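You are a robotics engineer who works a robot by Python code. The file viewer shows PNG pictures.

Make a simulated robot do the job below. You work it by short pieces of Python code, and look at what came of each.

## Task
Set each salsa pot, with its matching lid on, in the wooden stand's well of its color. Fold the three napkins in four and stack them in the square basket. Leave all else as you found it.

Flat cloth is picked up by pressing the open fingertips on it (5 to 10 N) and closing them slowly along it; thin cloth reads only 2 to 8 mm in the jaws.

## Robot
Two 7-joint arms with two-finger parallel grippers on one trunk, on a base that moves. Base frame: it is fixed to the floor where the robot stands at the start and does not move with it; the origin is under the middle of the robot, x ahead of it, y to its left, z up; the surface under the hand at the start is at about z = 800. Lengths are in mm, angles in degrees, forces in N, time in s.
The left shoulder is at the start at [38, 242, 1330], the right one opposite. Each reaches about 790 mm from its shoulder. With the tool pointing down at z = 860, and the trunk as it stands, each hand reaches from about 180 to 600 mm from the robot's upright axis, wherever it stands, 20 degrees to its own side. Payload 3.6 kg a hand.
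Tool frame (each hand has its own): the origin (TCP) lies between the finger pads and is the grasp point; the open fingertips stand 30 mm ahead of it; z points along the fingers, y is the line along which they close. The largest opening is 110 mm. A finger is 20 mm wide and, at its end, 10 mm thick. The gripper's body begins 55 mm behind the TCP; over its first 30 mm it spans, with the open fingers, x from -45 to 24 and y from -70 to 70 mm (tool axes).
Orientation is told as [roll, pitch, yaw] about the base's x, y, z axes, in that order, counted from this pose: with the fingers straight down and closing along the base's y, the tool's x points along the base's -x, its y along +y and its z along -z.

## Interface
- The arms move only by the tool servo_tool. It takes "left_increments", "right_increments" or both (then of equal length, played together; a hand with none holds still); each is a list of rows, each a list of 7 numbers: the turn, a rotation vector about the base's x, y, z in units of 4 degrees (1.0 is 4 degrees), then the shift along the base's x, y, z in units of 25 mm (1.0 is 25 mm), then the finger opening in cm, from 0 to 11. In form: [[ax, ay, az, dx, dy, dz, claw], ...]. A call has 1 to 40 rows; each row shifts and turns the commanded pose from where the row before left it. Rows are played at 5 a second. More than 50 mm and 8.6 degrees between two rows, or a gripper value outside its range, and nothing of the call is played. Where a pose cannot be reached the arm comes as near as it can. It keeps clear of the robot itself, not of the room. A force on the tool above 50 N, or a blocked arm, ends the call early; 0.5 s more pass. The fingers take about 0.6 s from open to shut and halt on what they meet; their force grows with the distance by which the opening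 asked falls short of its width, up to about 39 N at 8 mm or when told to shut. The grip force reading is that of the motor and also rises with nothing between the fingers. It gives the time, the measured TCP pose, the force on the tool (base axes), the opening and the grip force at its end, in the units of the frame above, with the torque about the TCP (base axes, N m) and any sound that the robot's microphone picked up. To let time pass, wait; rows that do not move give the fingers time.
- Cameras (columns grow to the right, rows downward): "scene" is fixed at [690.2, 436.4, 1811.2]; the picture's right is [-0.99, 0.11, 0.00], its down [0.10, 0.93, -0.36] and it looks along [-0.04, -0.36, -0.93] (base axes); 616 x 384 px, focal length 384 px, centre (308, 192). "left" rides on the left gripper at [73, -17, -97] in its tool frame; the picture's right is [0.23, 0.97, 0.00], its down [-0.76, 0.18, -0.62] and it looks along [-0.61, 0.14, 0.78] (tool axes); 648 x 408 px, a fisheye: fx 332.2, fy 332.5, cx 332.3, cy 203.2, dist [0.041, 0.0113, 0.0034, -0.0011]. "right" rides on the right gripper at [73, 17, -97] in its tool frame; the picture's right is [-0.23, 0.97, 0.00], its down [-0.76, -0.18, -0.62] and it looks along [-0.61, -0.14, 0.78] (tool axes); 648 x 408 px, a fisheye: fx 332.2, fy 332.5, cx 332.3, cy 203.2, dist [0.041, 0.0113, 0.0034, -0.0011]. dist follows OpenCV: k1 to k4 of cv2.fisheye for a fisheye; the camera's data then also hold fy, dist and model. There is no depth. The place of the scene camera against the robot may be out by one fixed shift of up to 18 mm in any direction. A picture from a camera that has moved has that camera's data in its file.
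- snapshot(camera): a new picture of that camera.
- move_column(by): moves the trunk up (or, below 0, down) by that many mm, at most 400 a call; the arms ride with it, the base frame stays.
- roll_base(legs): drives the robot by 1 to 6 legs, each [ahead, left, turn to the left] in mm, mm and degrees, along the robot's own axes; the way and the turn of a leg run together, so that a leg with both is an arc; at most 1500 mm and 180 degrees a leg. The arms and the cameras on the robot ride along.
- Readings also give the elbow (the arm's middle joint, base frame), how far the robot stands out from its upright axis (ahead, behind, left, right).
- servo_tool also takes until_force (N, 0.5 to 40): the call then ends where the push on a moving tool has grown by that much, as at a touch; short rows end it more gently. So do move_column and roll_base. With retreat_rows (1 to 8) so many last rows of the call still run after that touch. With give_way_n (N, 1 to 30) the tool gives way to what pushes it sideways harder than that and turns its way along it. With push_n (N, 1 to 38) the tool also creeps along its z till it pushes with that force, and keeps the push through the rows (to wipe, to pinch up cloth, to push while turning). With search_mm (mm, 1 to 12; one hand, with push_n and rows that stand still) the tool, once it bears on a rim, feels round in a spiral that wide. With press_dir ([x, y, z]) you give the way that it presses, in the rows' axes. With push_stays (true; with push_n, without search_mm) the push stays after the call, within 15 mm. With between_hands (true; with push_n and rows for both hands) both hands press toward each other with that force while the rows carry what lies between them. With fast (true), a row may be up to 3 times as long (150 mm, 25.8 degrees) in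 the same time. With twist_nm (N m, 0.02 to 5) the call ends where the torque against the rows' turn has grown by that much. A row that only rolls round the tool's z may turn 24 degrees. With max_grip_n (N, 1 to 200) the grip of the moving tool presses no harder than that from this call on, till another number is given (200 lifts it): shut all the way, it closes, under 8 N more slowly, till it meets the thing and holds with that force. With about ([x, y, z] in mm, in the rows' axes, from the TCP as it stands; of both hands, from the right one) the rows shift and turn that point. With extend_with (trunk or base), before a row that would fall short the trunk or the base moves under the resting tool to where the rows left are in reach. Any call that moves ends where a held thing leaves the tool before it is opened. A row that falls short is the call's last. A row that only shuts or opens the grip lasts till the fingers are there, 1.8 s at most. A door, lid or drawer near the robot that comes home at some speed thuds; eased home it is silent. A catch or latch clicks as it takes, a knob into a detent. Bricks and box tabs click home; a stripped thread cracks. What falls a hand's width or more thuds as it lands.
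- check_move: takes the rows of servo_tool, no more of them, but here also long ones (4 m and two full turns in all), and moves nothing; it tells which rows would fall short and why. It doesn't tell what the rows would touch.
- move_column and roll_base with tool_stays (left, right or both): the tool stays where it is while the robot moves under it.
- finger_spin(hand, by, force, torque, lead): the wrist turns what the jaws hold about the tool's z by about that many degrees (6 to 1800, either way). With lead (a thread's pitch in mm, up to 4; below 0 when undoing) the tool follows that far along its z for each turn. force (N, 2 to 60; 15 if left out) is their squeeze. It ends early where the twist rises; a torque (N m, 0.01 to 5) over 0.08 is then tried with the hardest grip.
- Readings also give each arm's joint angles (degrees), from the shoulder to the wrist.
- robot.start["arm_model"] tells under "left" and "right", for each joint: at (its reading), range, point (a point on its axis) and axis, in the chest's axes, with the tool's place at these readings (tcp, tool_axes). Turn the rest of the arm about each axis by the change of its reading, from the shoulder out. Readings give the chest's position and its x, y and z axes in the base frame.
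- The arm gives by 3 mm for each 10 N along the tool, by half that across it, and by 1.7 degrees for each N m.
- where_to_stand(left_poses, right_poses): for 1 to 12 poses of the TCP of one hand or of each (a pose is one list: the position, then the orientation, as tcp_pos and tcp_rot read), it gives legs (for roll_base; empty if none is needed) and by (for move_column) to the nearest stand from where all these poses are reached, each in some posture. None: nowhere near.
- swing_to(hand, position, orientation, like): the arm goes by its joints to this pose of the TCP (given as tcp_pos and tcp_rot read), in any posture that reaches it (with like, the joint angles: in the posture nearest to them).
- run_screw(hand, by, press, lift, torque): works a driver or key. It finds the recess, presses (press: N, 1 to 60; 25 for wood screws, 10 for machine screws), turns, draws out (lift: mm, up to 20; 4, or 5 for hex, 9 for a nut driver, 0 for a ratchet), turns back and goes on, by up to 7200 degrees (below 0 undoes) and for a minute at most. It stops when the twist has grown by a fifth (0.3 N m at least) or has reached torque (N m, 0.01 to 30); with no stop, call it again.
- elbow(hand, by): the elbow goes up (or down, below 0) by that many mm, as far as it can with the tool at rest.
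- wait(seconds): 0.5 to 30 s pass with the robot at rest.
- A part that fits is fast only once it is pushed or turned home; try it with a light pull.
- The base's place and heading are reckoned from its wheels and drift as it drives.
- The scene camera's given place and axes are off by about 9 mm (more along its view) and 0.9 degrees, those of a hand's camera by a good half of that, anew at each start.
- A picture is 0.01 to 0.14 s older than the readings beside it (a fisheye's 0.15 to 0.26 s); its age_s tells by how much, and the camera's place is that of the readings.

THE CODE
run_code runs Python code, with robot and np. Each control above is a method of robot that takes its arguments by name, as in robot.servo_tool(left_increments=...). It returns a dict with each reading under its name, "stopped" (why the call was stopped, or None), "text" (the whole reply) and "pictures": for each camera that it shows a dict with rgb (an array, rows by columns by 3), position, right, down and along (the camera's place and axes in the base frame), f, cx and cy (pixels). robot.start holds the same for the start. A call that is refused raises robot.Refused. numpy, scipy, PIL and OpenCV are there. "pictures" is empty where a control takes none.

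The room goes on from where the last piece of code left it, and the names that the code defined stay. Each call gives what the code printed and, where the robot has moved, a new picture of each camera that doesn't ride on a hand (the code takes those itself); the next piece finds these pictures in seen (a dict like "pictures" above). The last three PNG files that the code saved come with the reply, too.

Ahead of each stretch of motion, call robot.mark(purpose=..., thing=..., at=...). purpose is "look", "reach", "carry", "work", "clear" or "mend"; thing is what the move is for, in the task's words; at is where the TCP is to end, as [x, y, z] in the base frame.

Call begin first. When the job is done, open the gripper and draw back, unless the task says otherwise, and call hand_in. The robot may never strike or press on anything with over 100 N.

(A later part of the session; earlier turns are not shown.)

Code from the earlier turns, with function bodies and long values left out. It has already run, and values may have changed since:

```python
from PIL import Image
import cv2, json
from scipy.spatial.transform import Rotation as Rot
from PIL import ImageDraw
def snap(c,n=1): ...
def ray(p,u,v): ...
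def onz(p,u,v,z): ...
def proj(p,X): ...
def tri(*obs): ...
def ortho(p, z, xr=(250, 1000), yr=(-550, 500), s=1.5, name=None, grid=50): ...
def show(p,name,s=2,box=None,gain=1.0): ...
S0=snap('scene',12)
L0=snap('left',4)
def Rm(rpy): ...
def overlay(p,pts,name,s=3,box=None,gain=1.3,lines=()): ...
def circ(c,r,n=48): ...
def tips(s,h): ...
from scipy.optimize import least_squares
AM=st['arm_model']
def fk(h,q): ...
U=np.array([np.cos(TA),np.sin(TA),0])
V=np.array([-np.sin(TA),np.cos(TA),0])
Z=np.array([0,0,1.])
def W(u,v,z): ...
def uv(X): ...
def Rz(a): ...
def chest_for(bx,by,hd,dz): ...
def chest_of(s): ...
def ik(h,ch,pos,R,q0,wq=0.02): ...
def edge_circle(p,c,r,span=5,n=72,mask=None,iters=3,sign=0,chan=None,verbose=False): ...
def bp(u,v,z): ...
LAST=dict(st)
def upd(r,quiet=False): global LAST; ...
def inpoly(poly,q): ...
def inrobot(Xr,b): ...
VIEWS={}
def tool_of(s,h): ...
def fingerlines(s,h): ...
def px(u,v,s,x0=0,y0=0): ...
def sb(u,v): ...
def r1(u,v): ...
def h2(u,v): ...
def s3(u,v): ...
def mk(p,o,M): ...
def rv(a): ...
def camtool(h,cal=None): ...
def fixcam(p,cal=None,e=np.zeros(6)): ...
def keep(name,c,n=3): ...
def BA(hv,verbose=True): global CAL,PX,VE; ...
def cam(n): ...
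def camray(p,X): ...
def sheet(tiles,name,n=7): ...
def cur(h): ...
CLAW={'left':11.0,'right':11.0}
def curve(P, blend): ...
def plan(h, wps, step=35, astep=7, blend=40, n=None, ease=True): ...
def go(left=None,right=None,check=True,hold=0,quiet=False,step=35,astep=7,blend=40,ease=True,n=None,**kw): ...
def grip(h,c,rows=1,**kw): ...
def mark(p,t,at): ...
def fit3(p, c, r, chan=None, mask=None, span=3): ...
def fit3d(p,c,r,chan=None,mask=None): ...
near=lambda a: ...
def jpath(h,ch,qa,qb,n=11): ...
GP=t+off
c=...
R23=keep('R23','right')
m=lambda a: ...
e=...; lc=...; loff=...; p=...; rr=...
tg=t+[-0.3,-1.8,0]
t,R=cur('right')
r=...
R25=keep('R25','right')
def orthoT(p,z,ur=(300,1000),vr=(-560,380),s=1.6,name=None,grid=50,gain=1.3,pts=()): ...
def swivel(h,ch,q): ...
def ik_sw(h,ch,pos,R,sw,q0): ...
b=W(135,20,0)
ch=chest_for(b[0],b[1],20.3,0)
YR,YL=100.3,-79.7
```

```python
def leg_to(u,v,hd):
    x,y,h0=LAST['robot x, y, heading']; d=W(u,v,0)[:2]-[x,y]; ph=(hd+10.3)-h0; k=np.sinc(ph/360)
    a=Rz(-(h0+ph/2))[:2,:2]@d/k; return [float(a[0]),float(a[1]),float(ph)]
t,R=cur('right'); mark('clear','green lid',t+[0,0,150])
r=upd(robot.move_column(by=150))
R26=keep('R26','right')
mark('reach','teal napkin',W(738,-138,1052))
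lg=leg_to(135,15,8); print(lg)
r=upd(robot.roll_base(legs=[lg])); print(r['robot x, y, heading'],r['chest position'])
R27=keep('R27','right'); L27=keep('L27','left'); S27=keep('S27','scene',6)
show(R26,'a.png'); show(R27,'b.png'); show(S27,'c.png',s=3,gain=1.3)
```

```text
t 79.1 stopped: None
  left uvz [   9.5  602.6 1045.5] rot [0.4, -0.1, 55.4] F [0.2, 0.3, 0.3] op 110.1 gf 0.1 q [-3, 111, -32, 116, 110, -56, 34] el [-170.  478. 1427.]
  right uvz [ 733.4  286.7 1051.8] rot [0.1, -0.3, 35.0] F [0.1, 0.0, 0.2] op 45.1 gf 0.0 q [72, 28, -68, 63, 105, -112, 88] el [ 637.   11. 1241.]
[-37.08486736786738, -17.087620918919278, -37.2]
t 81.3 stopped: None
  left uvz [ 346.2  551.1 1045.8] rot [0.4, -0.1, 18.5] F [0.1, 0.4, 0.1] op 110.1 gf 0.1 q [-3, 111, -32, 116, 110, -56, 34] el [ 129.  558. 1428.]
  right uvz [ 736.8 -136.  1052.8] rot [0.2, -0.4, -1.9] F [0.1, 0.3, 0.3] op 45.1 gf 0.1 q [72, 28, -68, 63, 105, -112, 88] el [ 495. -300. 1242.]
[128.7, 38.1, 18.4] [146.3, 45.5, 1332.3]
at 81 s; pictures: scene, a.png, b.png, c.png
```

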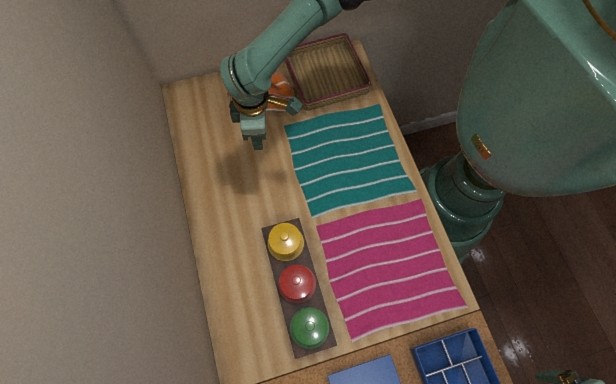

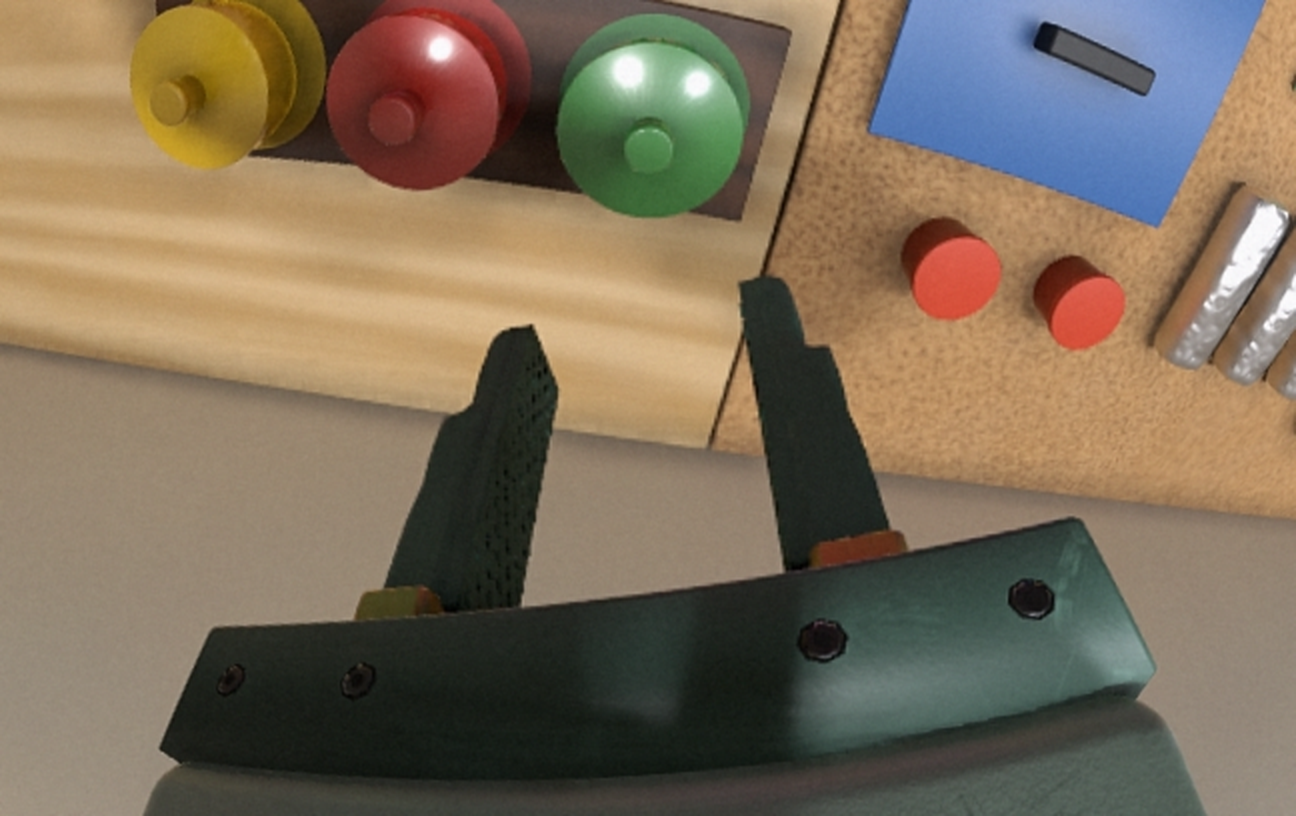

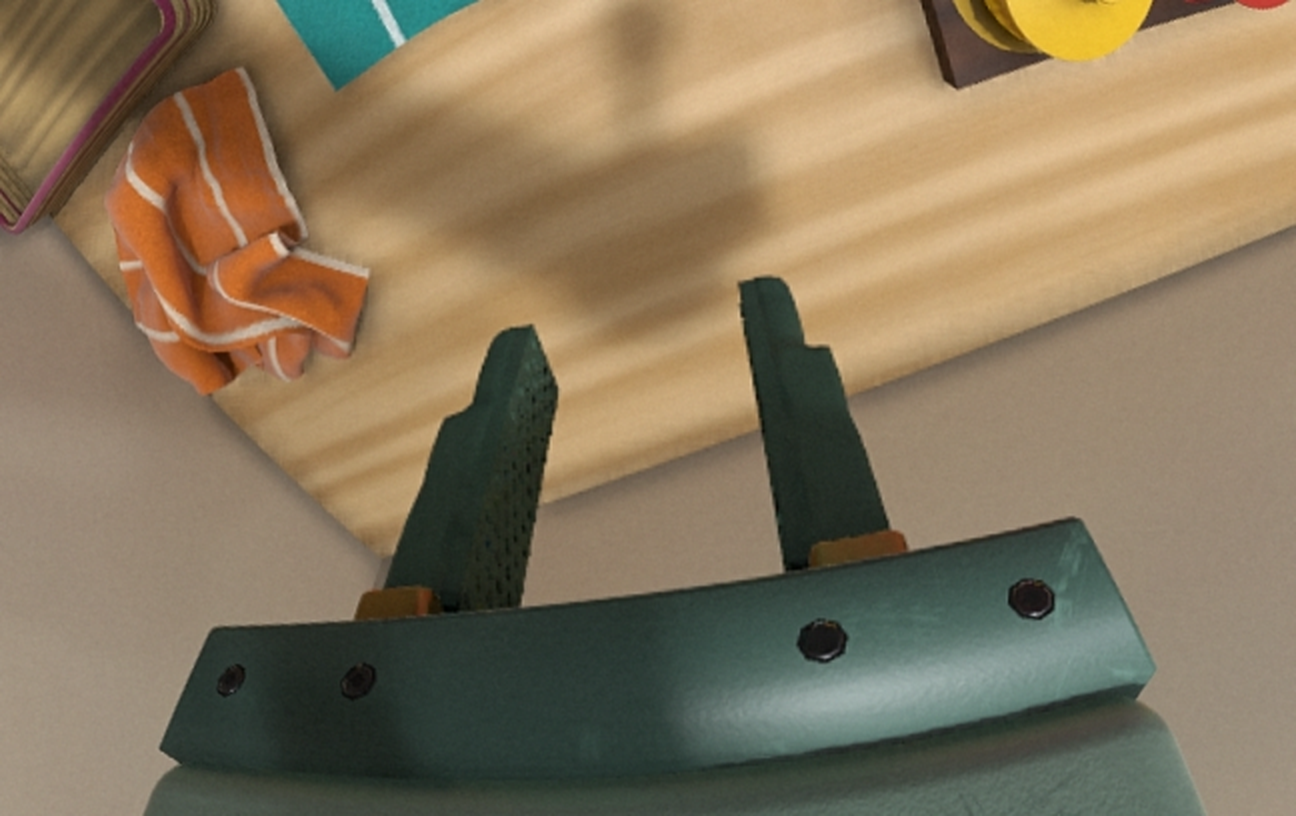

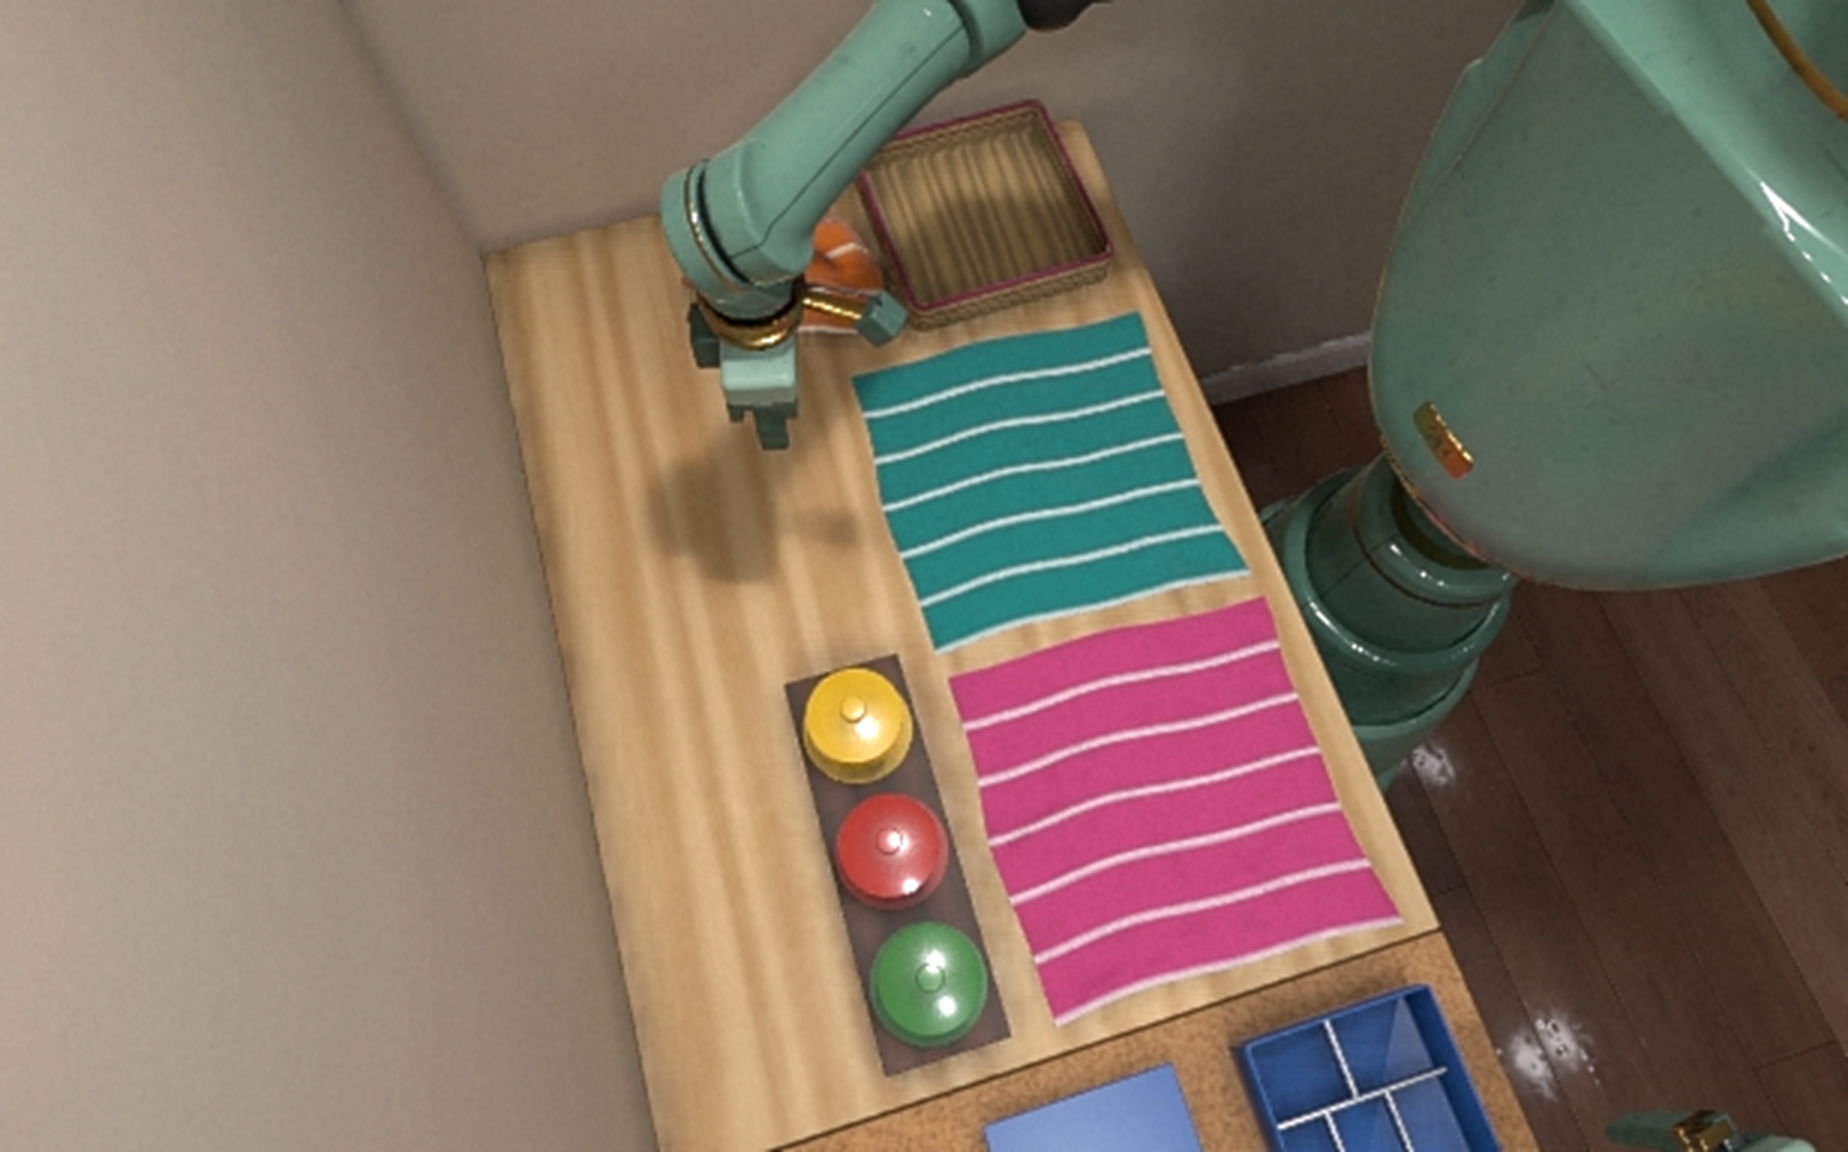

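```python
ch=chest_of(LAST); YR,YL=100.3,-79.7
def sim_swing(h,pos,rot,sw,q0=None,showp=True):
    ch=chest_of(LAST); q,e,el=ik_sw(h,ch,pos,Rm(rot),sw,q0 if q0 is not None else [30,35,-40,90,80,-100,-10]); print(h,q,e,el)
    if showp:
        with np.errstate(invalid='ignore'): print(jpath(h,ch,LAST[h+'_joint angles'],q,7).round())
    return q
PR,PL=W(498,-262,900),W(498,3,900)
qR=sim_swing('right',PR,[0,0,YR],50); qL=sim_swing('left',PL,[0,0,YL],60)
```

```text
right [  -0.7   38.8  -14.1  112.7   76.5 -118.3  -17.1] 0.0 [ 246. -404. 1083.]
[[ 737. -137. 1053.    0.  495. -299. 1242.]
 [ 695. -133. 1001.    4.  470. -314. 1192.]
 [ 654. -140.  961.    6.  435. -330. 1150.]
 [ 614. -158.  932.    7.  393. -348. 1117.]
 [ 575. -185.  912.    7.  346. -367. 1094.]
 [ 536. -221.  901.    4.  296. -386. 1083.]
 [ 498. -262.  900.    0.  246. -404. 1083.]]
left [  52.5   -0.5  -85.7   77.4   82.  -103.2   12. ] 0.0 [ 378.  263. 1132.]
[[ 346.  551. 1046.    0.  128.  559. 1427.]
 [ 340.  522.  967.    8.  114.  573. 1328.]
 [ 357.  447.  893.   15.  137.  557. 1231.]
 [ 392.  342.  846.   20.  190.  513. 1154.]
 [ 433.  225.  833.   20.  260.  445. 1110.]
 [ 470.  109.  853.   14.  328.  359. 1104.]
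 [ 498.    3.  900.   nan  378.  263. 1132.]]
at 81 s; pictures: none, as the robot has not moved
```

```python
PL=W(498,3,990); qL=sim_swing('left',PL,[0,0,YL],62)
mark('reach','teal napkin',W(498,-262,824))
r=upd(robot.swing_to(hand='right',position=PR.tolist(),orientation=[0,0,YR],like=qR.tolist()))
R28=keep('R28','right'); show(R28,'a.png')
```

```text
left [  60.2    1.2  -81.8   89.1   96.9 -117.9   25.4] 0.0 [ 403.  276. 1167.]
[[ 346.  551. 1046.    0.  128.  559. 1427.]
 [ 343.  508.  978.    9.  115.  573. 1330.]
 [ 367.  426.  922.   18.  141.  559. 1236.]
 [ 408.  321.  896.   24.  200.  518. 1164.]
 [ 449.  208.  902.   23.  277.  453. 1127.]
 [ 481.  100.  936.   15.  351.  370. 1130.]
 [ 498.    3.  990.   nan  403.  276. 1167.]]
t 84.0 stopped: None
  left uvz [ 346.5  550.5 1046.1] rot [0.4, -0.1, 18.5] F [0.2, 0.1, -0.1] op 110.1 gf 0.0 q [-3, 111, -32, 116, 110, -56, 34] el [ 129.  558. 1428.]
  right uvz [ 498.4 -261.4  900.7] rot [-0.1, 0.0, 100.0] F [0.2, 0.0, 0.0] op 45.1 gf 0.1 q [0, 42, -17, 113, 77, -116, -16] el [ 252. -415. 1092.]
at 84 s; pictures: scene, a.png
```

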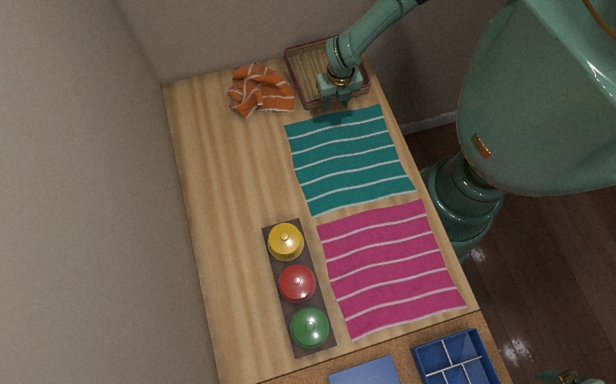

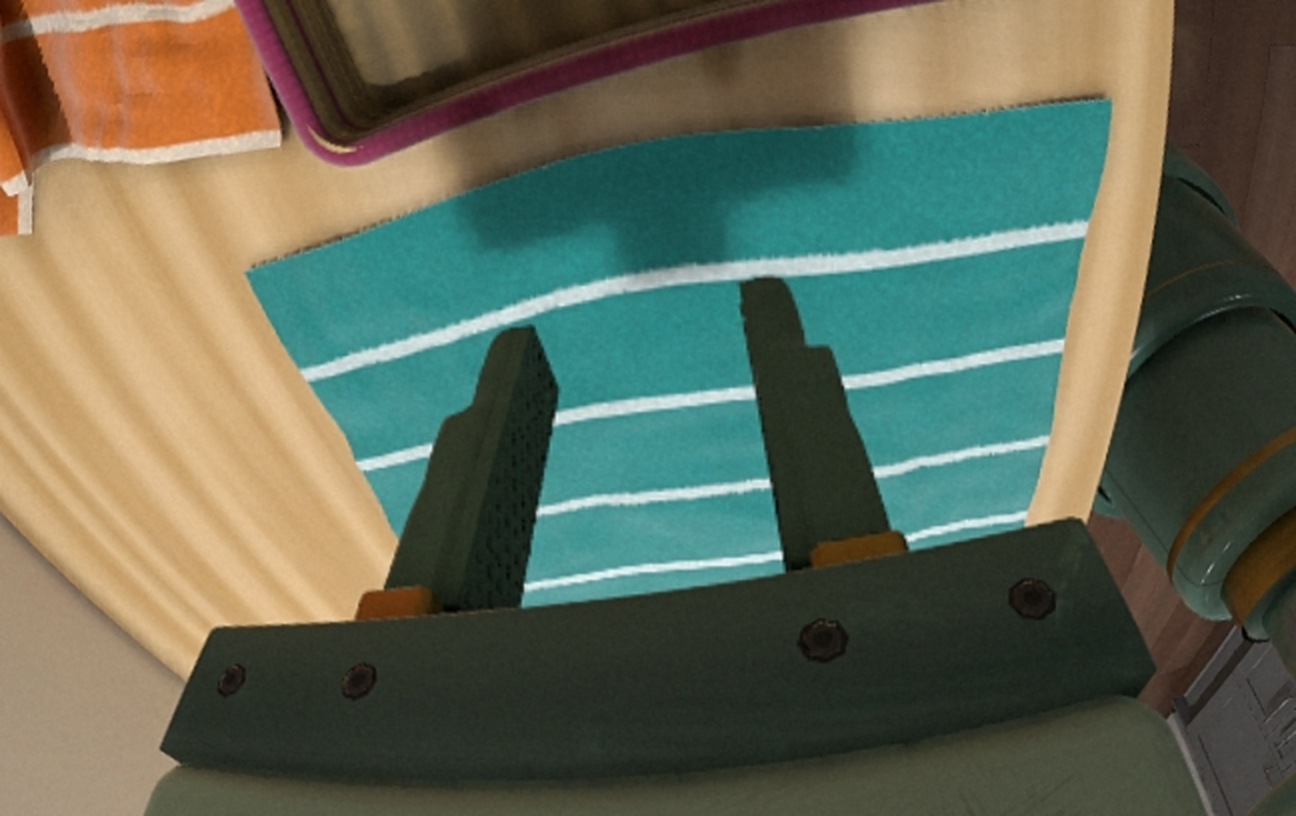

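```python
print('box rim',uv(tri((fixcam(L0),*h2(560,108)),(fixcam(S0),*s3(1425,988)))[0]))
PL=W(498,3,1015); qL=sim_swing('left',PL,[0,0,YL],62)
mark('reach','teal napkin',W(498,3,824))
r=upd(robot.swing_to(hand='left',position=PL.tolist(),orientation=[0,0,YL],like=qL.tolist()))
L29=keep('L29','left'); show(L29,'a.png')
orthoT(fixcam(L29),795,ur=(300,700),vr=(-330,100),s=2,name='b.png',gain=1)
orthoT(fixcam(R28),795,ur=(300,700),vr=(-330,100),s=2,name='c.png',gain=1)
print(uv(onz(fixcam(R28),*h2(246,271),795)),uv(onz(fixcam(R28),*h2(1112,99),795)))
```

```text
box rim [367.9 399.8 857.4]
left [  62.1    1.3  -80.1   91.5  101.3 -122.2   29.1] 0.0 [ 409.  277. 1177.]
[[ 346.  551. 1047.    0.  129.  558. 1428.]
 [ 344.  505.  982.   10.  115.  572. 1331.]
 [ 370.  421.  931.   19.  142.  558. 1238.]
 [ 411.  316.  909.   24.  203.  518. 1167.]
 [ 453.  205.  921.   24.  281.  453. 1132.]
 [ 484.   99.  959.   15.  356.  371. 1138.]
 [ 498.    3. 1015.    0.  409.  277. 1177.]]
t 87.6 stopped: None
  left uvz [ 498.5    3.  1014.9] rot [-0.2, 0.1, -79.9] F [0.2, 0.1, 0.2] op 110.1 gf 0.0 q [64, 2, -82, 91, 102, -120, 28] el [ 412.  279. 1185.]
  right uvz [ 498.6 -261.7  900.3] rot [0.0, 0.0, 100.4] F [0.1, -0.3, 0.1] op 45.1 gf 0.0 q [0, 41, -17, 113, 77, -116, -16] el [ 252. -414. 1092.]
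[ 649.7 -281.3  795. ] [ 340.3 -274.7  795. ]
at 88 s; pictures: scene, a.png, b.png, c.png
```

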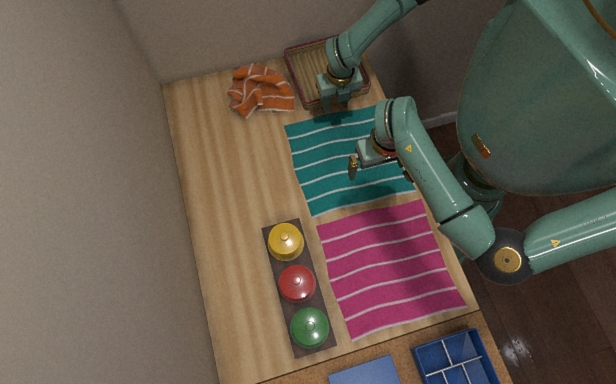

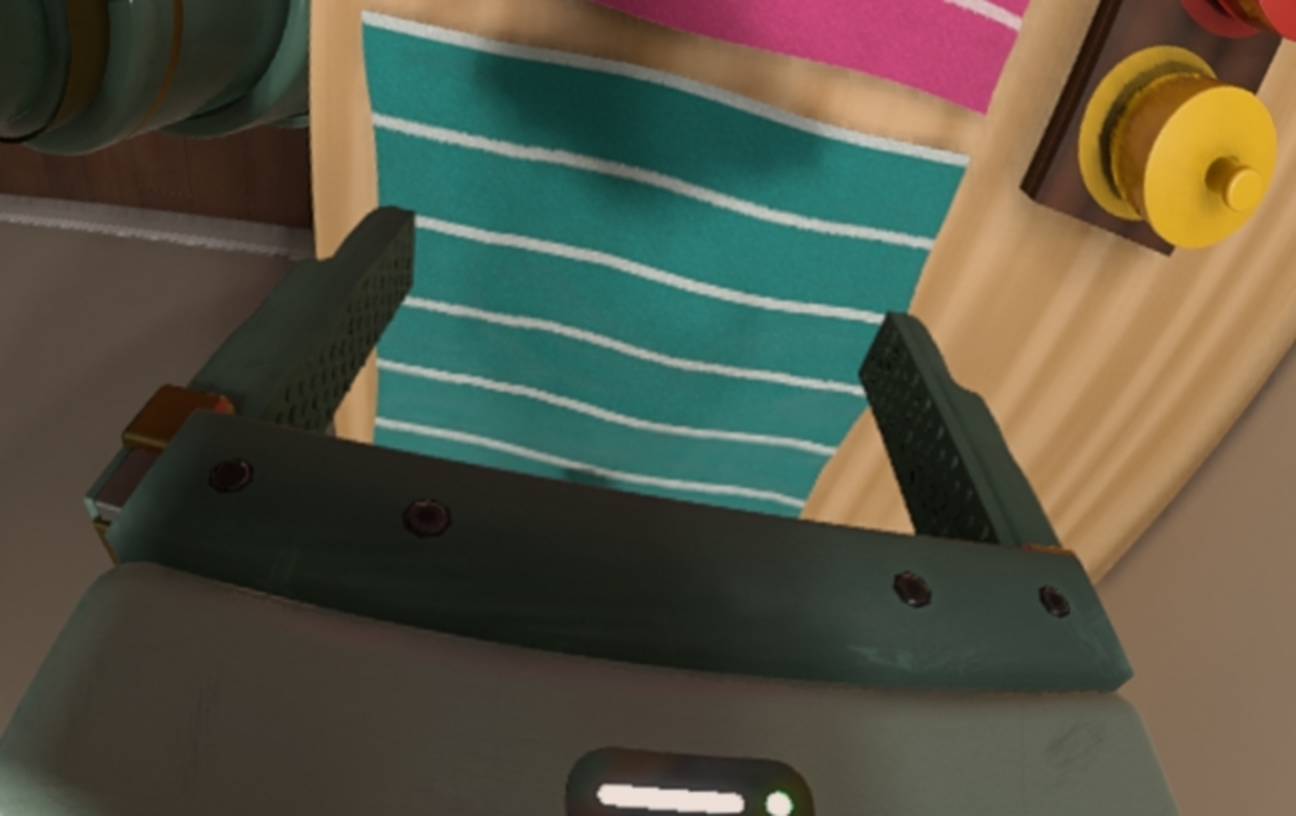

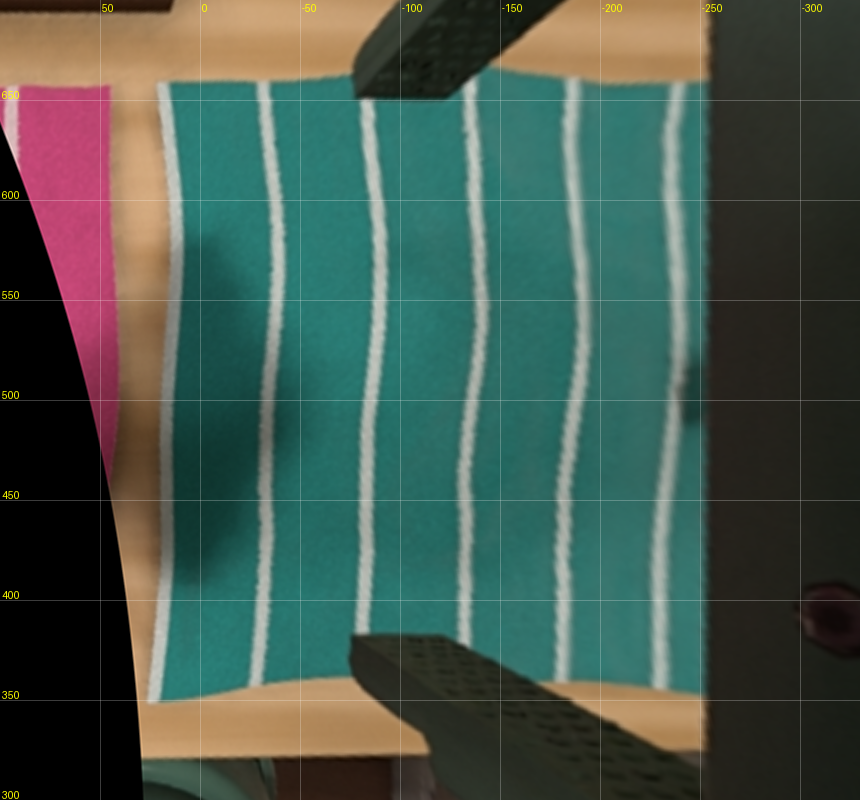

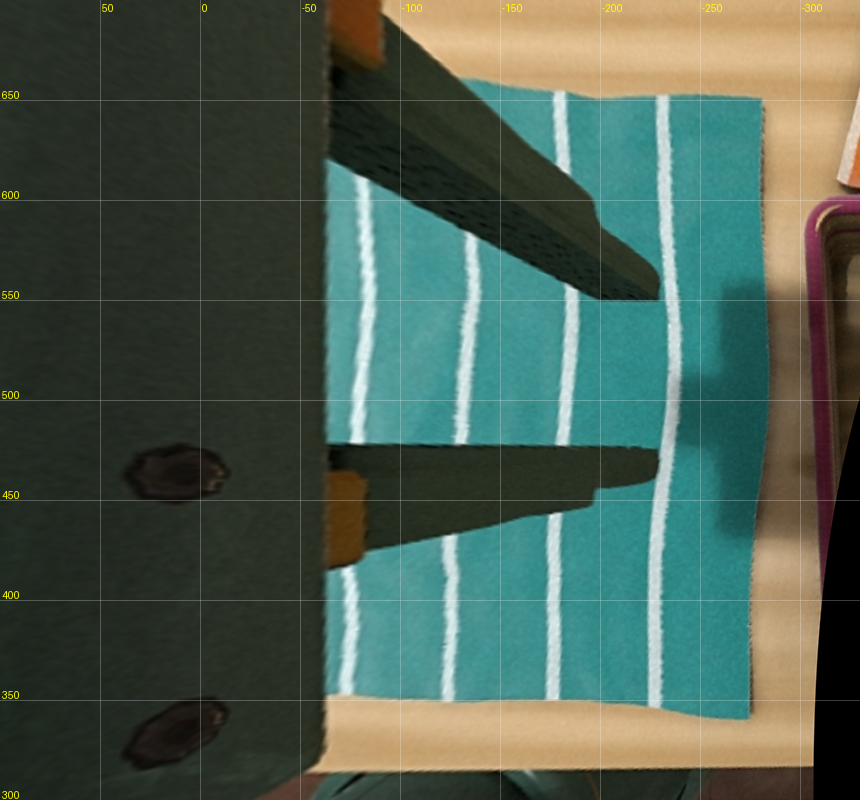

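```python
PR,PL=W(496.3,-262,836),W(504,-2,836)
mark('reach','teal napkin',PL-[0,0,10])
r=go(left=[(PL+[0,0,40],[0,0,YL],5.0),(PL,)],right=[(PR+[0,0,30],[0,0,YR],5.0),(PR,)],step=30)
def press(hs,c,n=5,f=7,**kw):
    r=robot.servo_tool(**{h+'_increments':[[0,0,0,0,0,0,c]]*n for h in hs},push_n=f,**kw)
    for h in hs: CLAW[h]=c
    upd(r); print([(h,r[h+'_wrist_torque']) for h in hs]); return r
r=press(['left','right'],5.0,n=6)
R30=keep('R30','right'); L30=keep('L30','left'); show(R30,'a.png'); show(L30,'b.png')
```

```text
t 89.7 stopped: None
  left uvz [504.1  -2.2 835.3] rot [0.3, 0.1, -79.7] F [0.1, 0.1, 0.3] op 49.9 gf 0.0 q [47, -5, -86, 62, 72, -91, 0] el [ 359.  234. 1113.]
  right uvz [ 496.1 -262.4  836. ] rot [0.1, -0.1, 100.4] F [-0.1, 0.0, 0.1] op 50.9 gf 0.1 q [-1, 37, -20, 102, 65, -102, -27] el [ 244. -395. 1076.]
  extra {"left joints allow a turn about the tool's z of": [170.0, -180.0], "right joints allow a turn about the tool's z of": [170.0, -150.0]}
t 91.0 stopped: None
  left uvz [503.9  -2.4 831.1] rot [0.5, 0.2, -79.7] F [-0.4, 1.8, 9.0] op 49.9 gf 0.0 q [47, -6, -86, 60, 71, -90, -1] el [ 358.  230. 1113.]
  right uvz [ 495.6 -262.6  830.2] rot [0.2, 0.0, 100.3] F [-0.4, -0.7, 6.0] op 48.3 gf 1.1 q [0, 36, -20, 100, 64, -102, -28] el [ 245. -393. 1075.]
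  extra {'left_mean force': [0.0, 0.79, 4.72], 'right_mean force': [-0.11, -0.24, 3.5], "left joints allow a turn about the tool's z of": [170.0, -180.0], "right joints allow a turn about the tool's z of": [180.0, -150.0]}
[('left', [0.12, 0.04, 0.01]), ('right', [-0.07, 0.14, 0.01])]
at 91 s; pictures: scene, a.png, b.png
```

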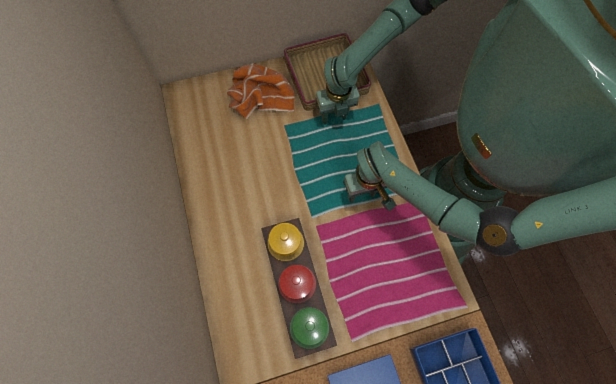

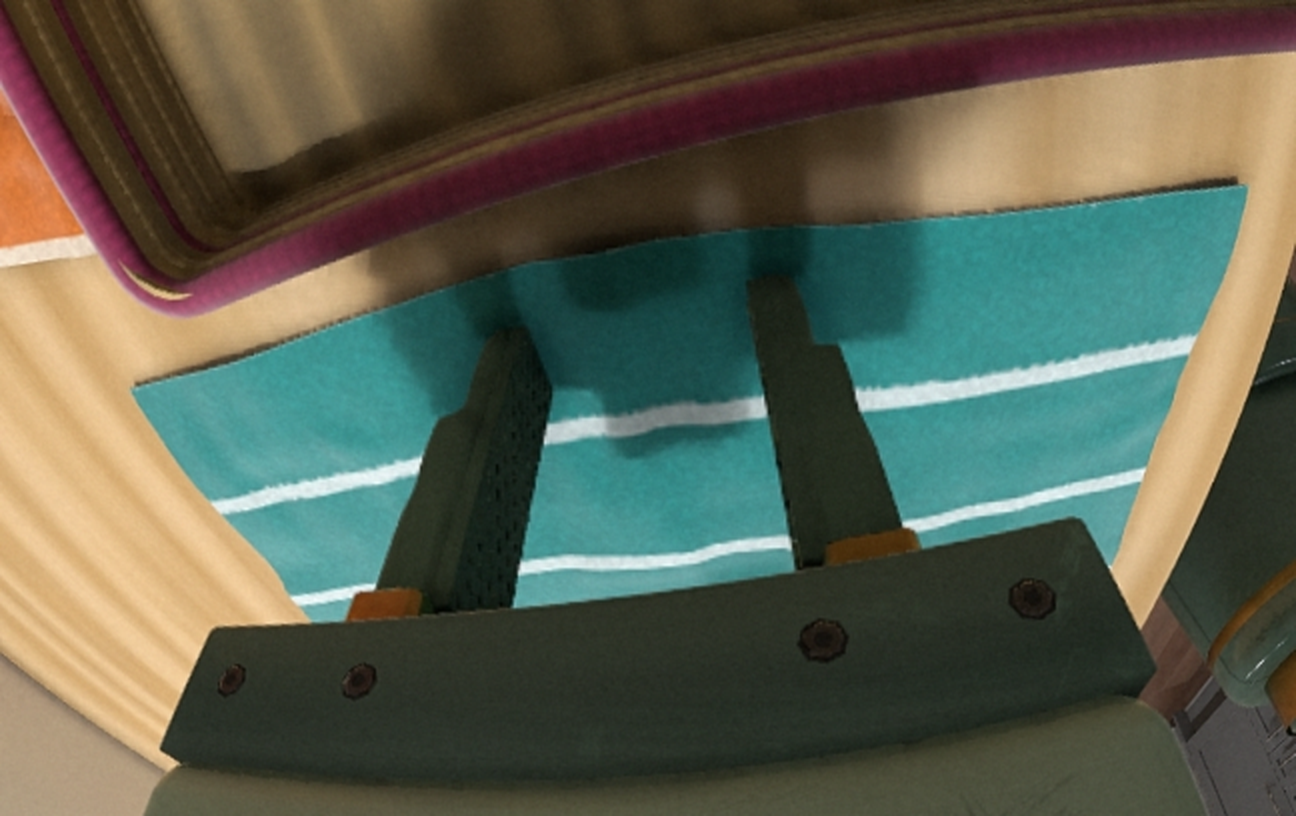

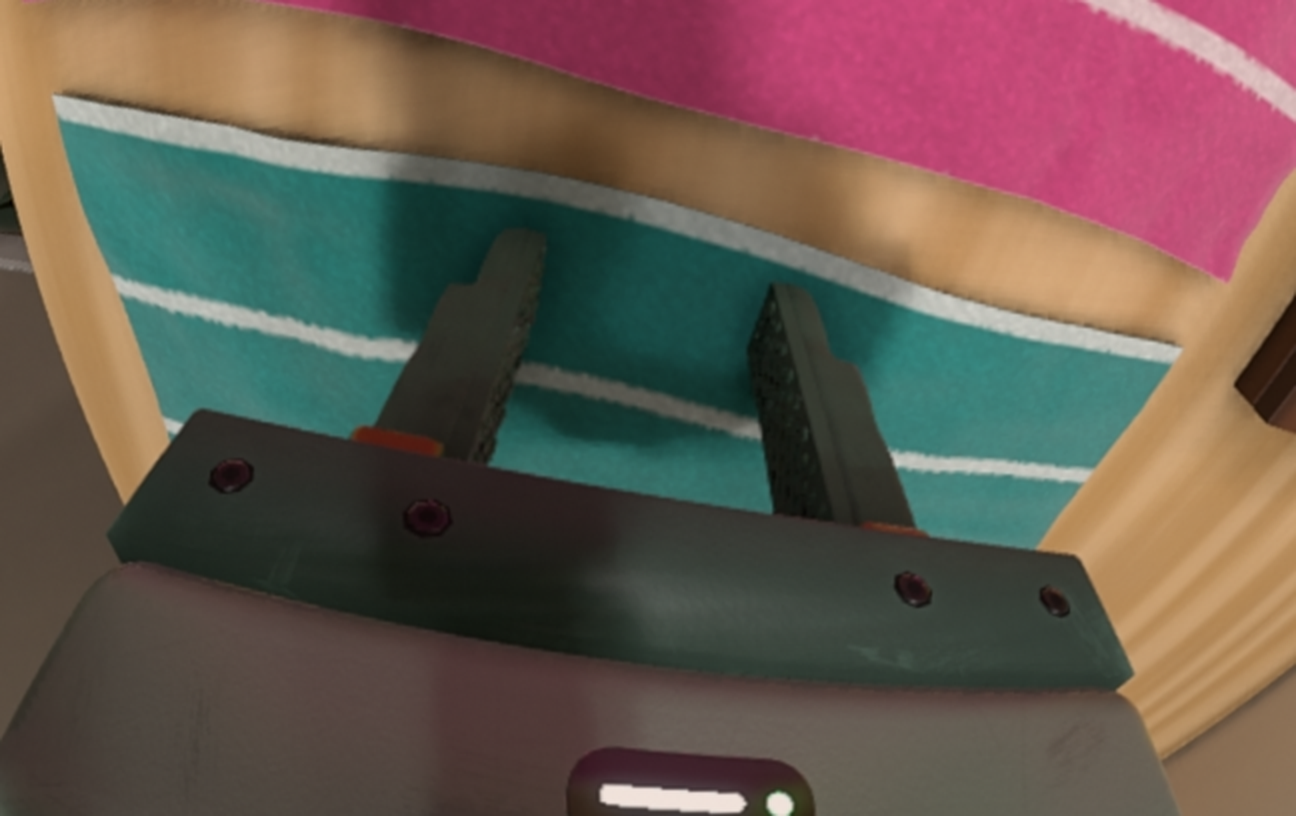

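```python
def pinch(hs,c0,n=10,f=7,hold=3,**kw):
    cs=list(np.linspace(c0,0,n+1)[1:])+[0]*hold
    r=robot.servo_tool(**{h+'_increments':[[0,0,0,0,0,0,float(c)] for c in cs] for h in hs},push_n=f,**kw)
    for h in hs: CLAW[h]=0.0
    return upd(r)
mark('work','teal napkin',cur('right')[0])
r=pinch(['left','right'],5.0)
R31=keep('R31','right'); L31=keep('L31','left'); show(R31,'a.png'); show(L31,'b.png')
S31=keep('S31','scene',4); show(S31,'c.png',s=6,box=(260,70,450,240),gain=1.4)
```

```text
t 95.8 stopped: None
  left uvz [504.   -2.8 831.1] rot [0.5, 0.0, -79.6] F [1.3, -0.6, 7.5] op 2.2 gf 39.0 q [47, -6, -86, 61, 71, -90, -1] el [ 358.  231. 1112.]
  right uvz [ 495.8 -262.3  830.3] rot [0.1, -0.2, 100.4] F [-0.7, 1.5, 6.3] op 2.6 gf 38.6 q [0, 37, -20, 101, 64, -101, -28] el [ 245. -394. 1075.]
  extra {'left_mean force': [0.61, -0.28, 6.92], 'right_mean force': [-0.62, 0.39, 6.9], "left joints allow a turn about the tool's z of": [170.0, -180.0], "right joints allow a turn about the tool's z of": [180.0, -150.0]}
at 96 s; pictures: scene, a.png, b.png, c.png
```

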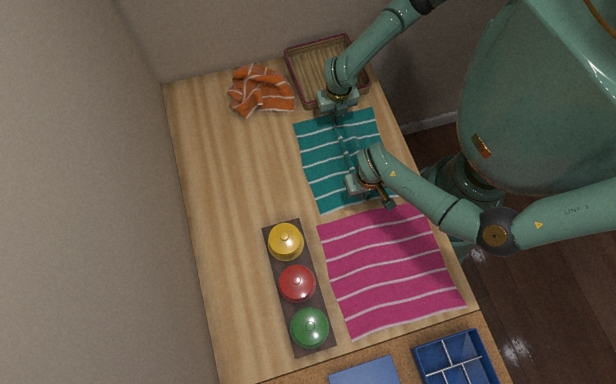

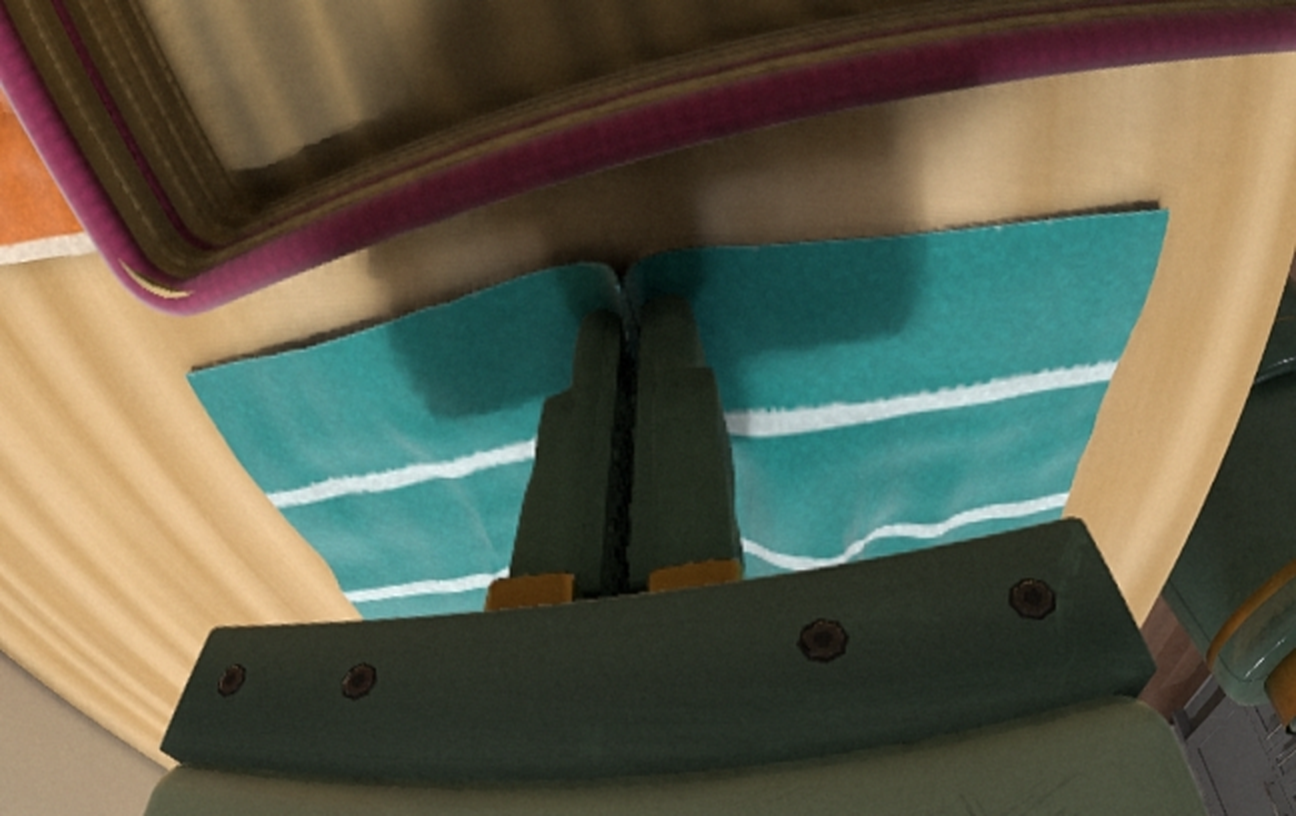

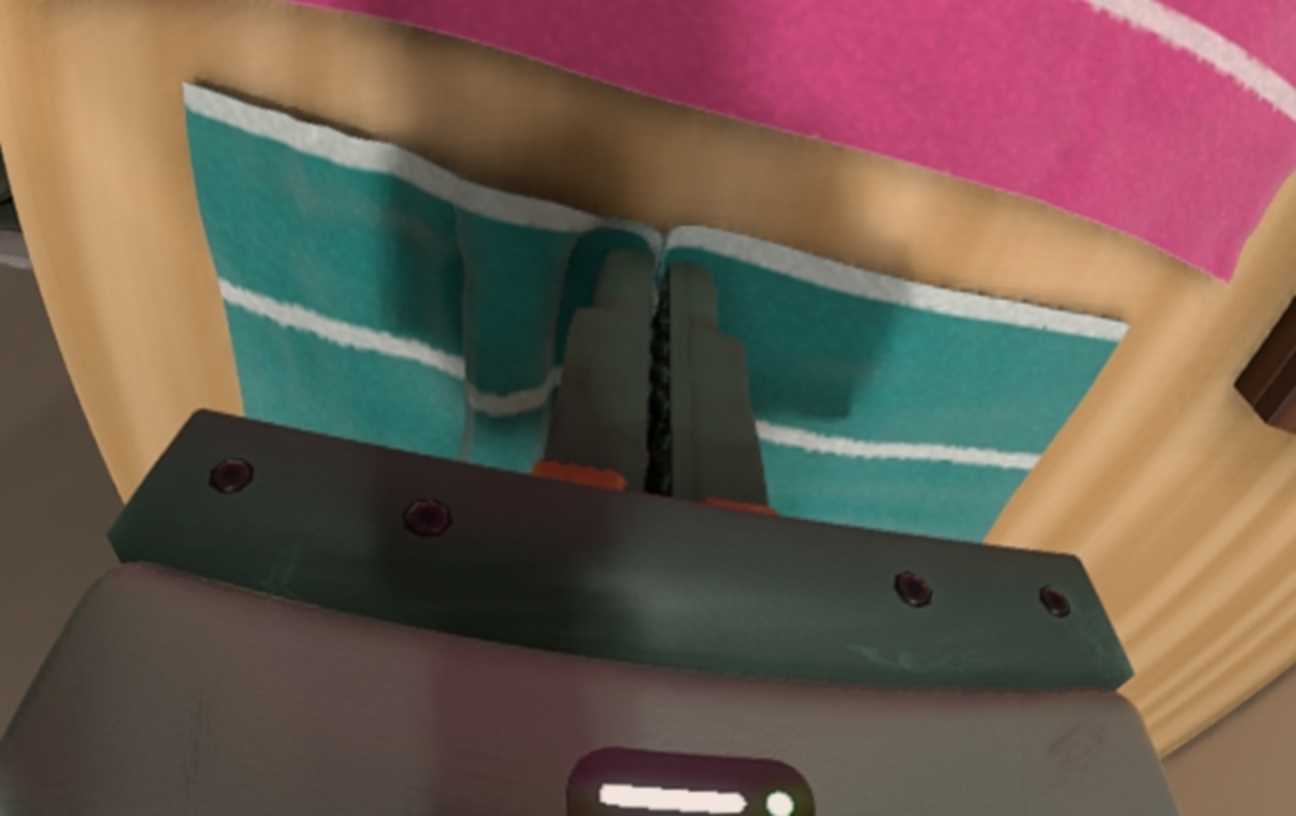

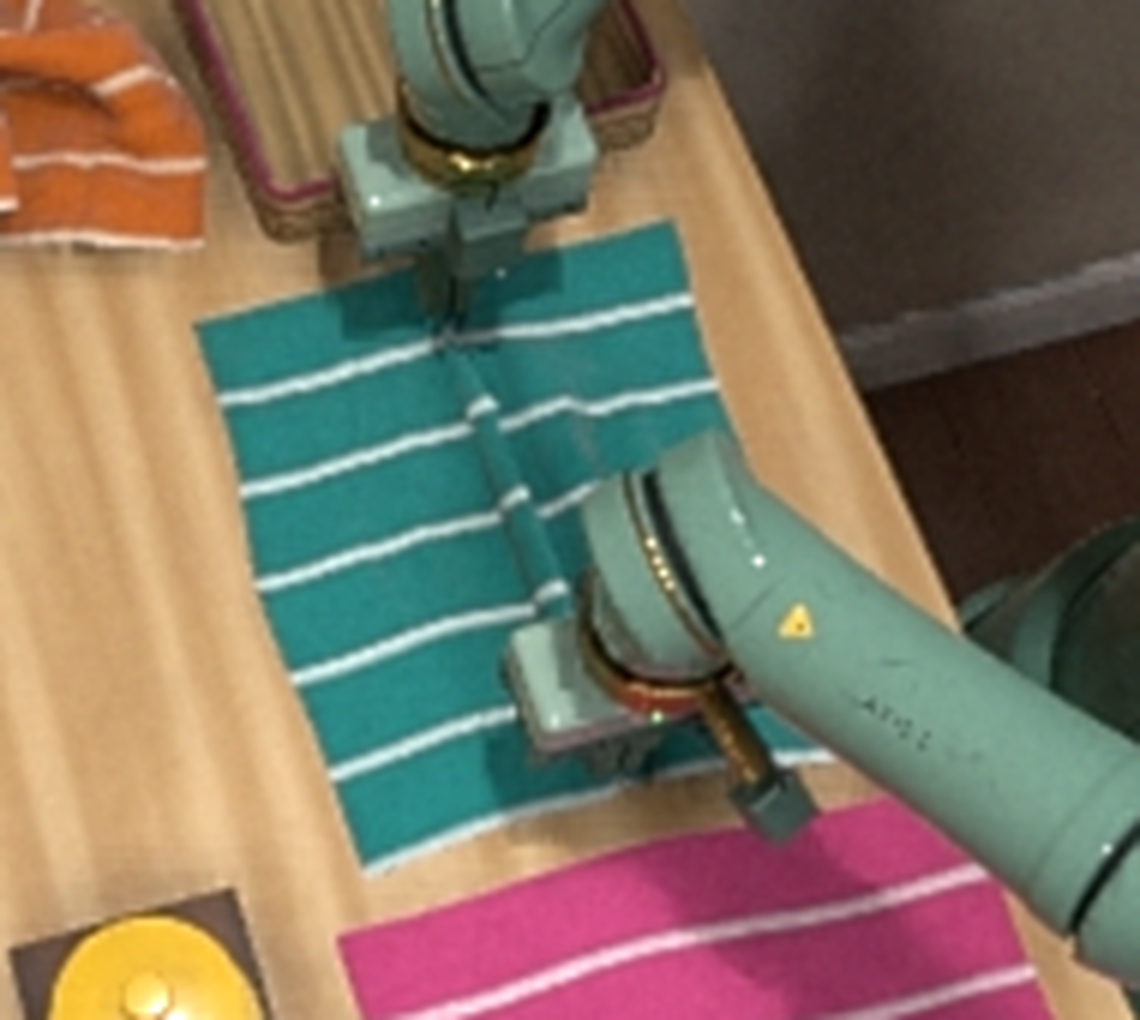

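```python
tl,tr=uv(cur('left')[0]),uv(cur('right')[0])
mark('work','teal napkin',W(tr[0]+115,tr[1],1000))
r=go(left=[(W(tl[0],tl[1],965),),(W(tl[0]+115,tl[1],1000),)],right=[(W(tr[0],tr[1],965),),(W(tr[0]+115,tr[1],1000),)],step=16,blend=45,hold=2)
R32=keep('R32','right',1); L32=keep('L32','left',1); show(R32,'a.png'); show(L32,'b.png')
S32=keep('S32','scene',4); show(S32,'c.png',s=6,box=(230,50,450,240),gain=1.4)
```

```text
t 99.8 stopped: None
  left uvz [619.1  -3.  997.5] rot [0.3, 0.0, -79.3] F [0.5, -0.6, 0.0] op 2.2 gf 38.9 q [66, -12, -73, 52, 91, -109, -3] el [ 419.  208. 1205.]
  right uvz [ 610.8 -262.2  997. ] rot [-0.1, -0.1, 100.0] F [-0.2, 0.7, 0.1] op 2.6 gf 39.0 q [29, 42, -24, 100, 99, -133, -7] el [ 362. -400. 1129.]
  extra {'left_mean force': [0.3, -0.85, 0.12], 'right_mean force': [-0.07, 0.88, 0.18], "left joints allow a turn about the tool's z of": [160.0, -170.0], "right joints allow a turn about the tool's z of": [180.0, -170.0]}
at 100 s; pictures: scene, a.png, b.png, c.png
```

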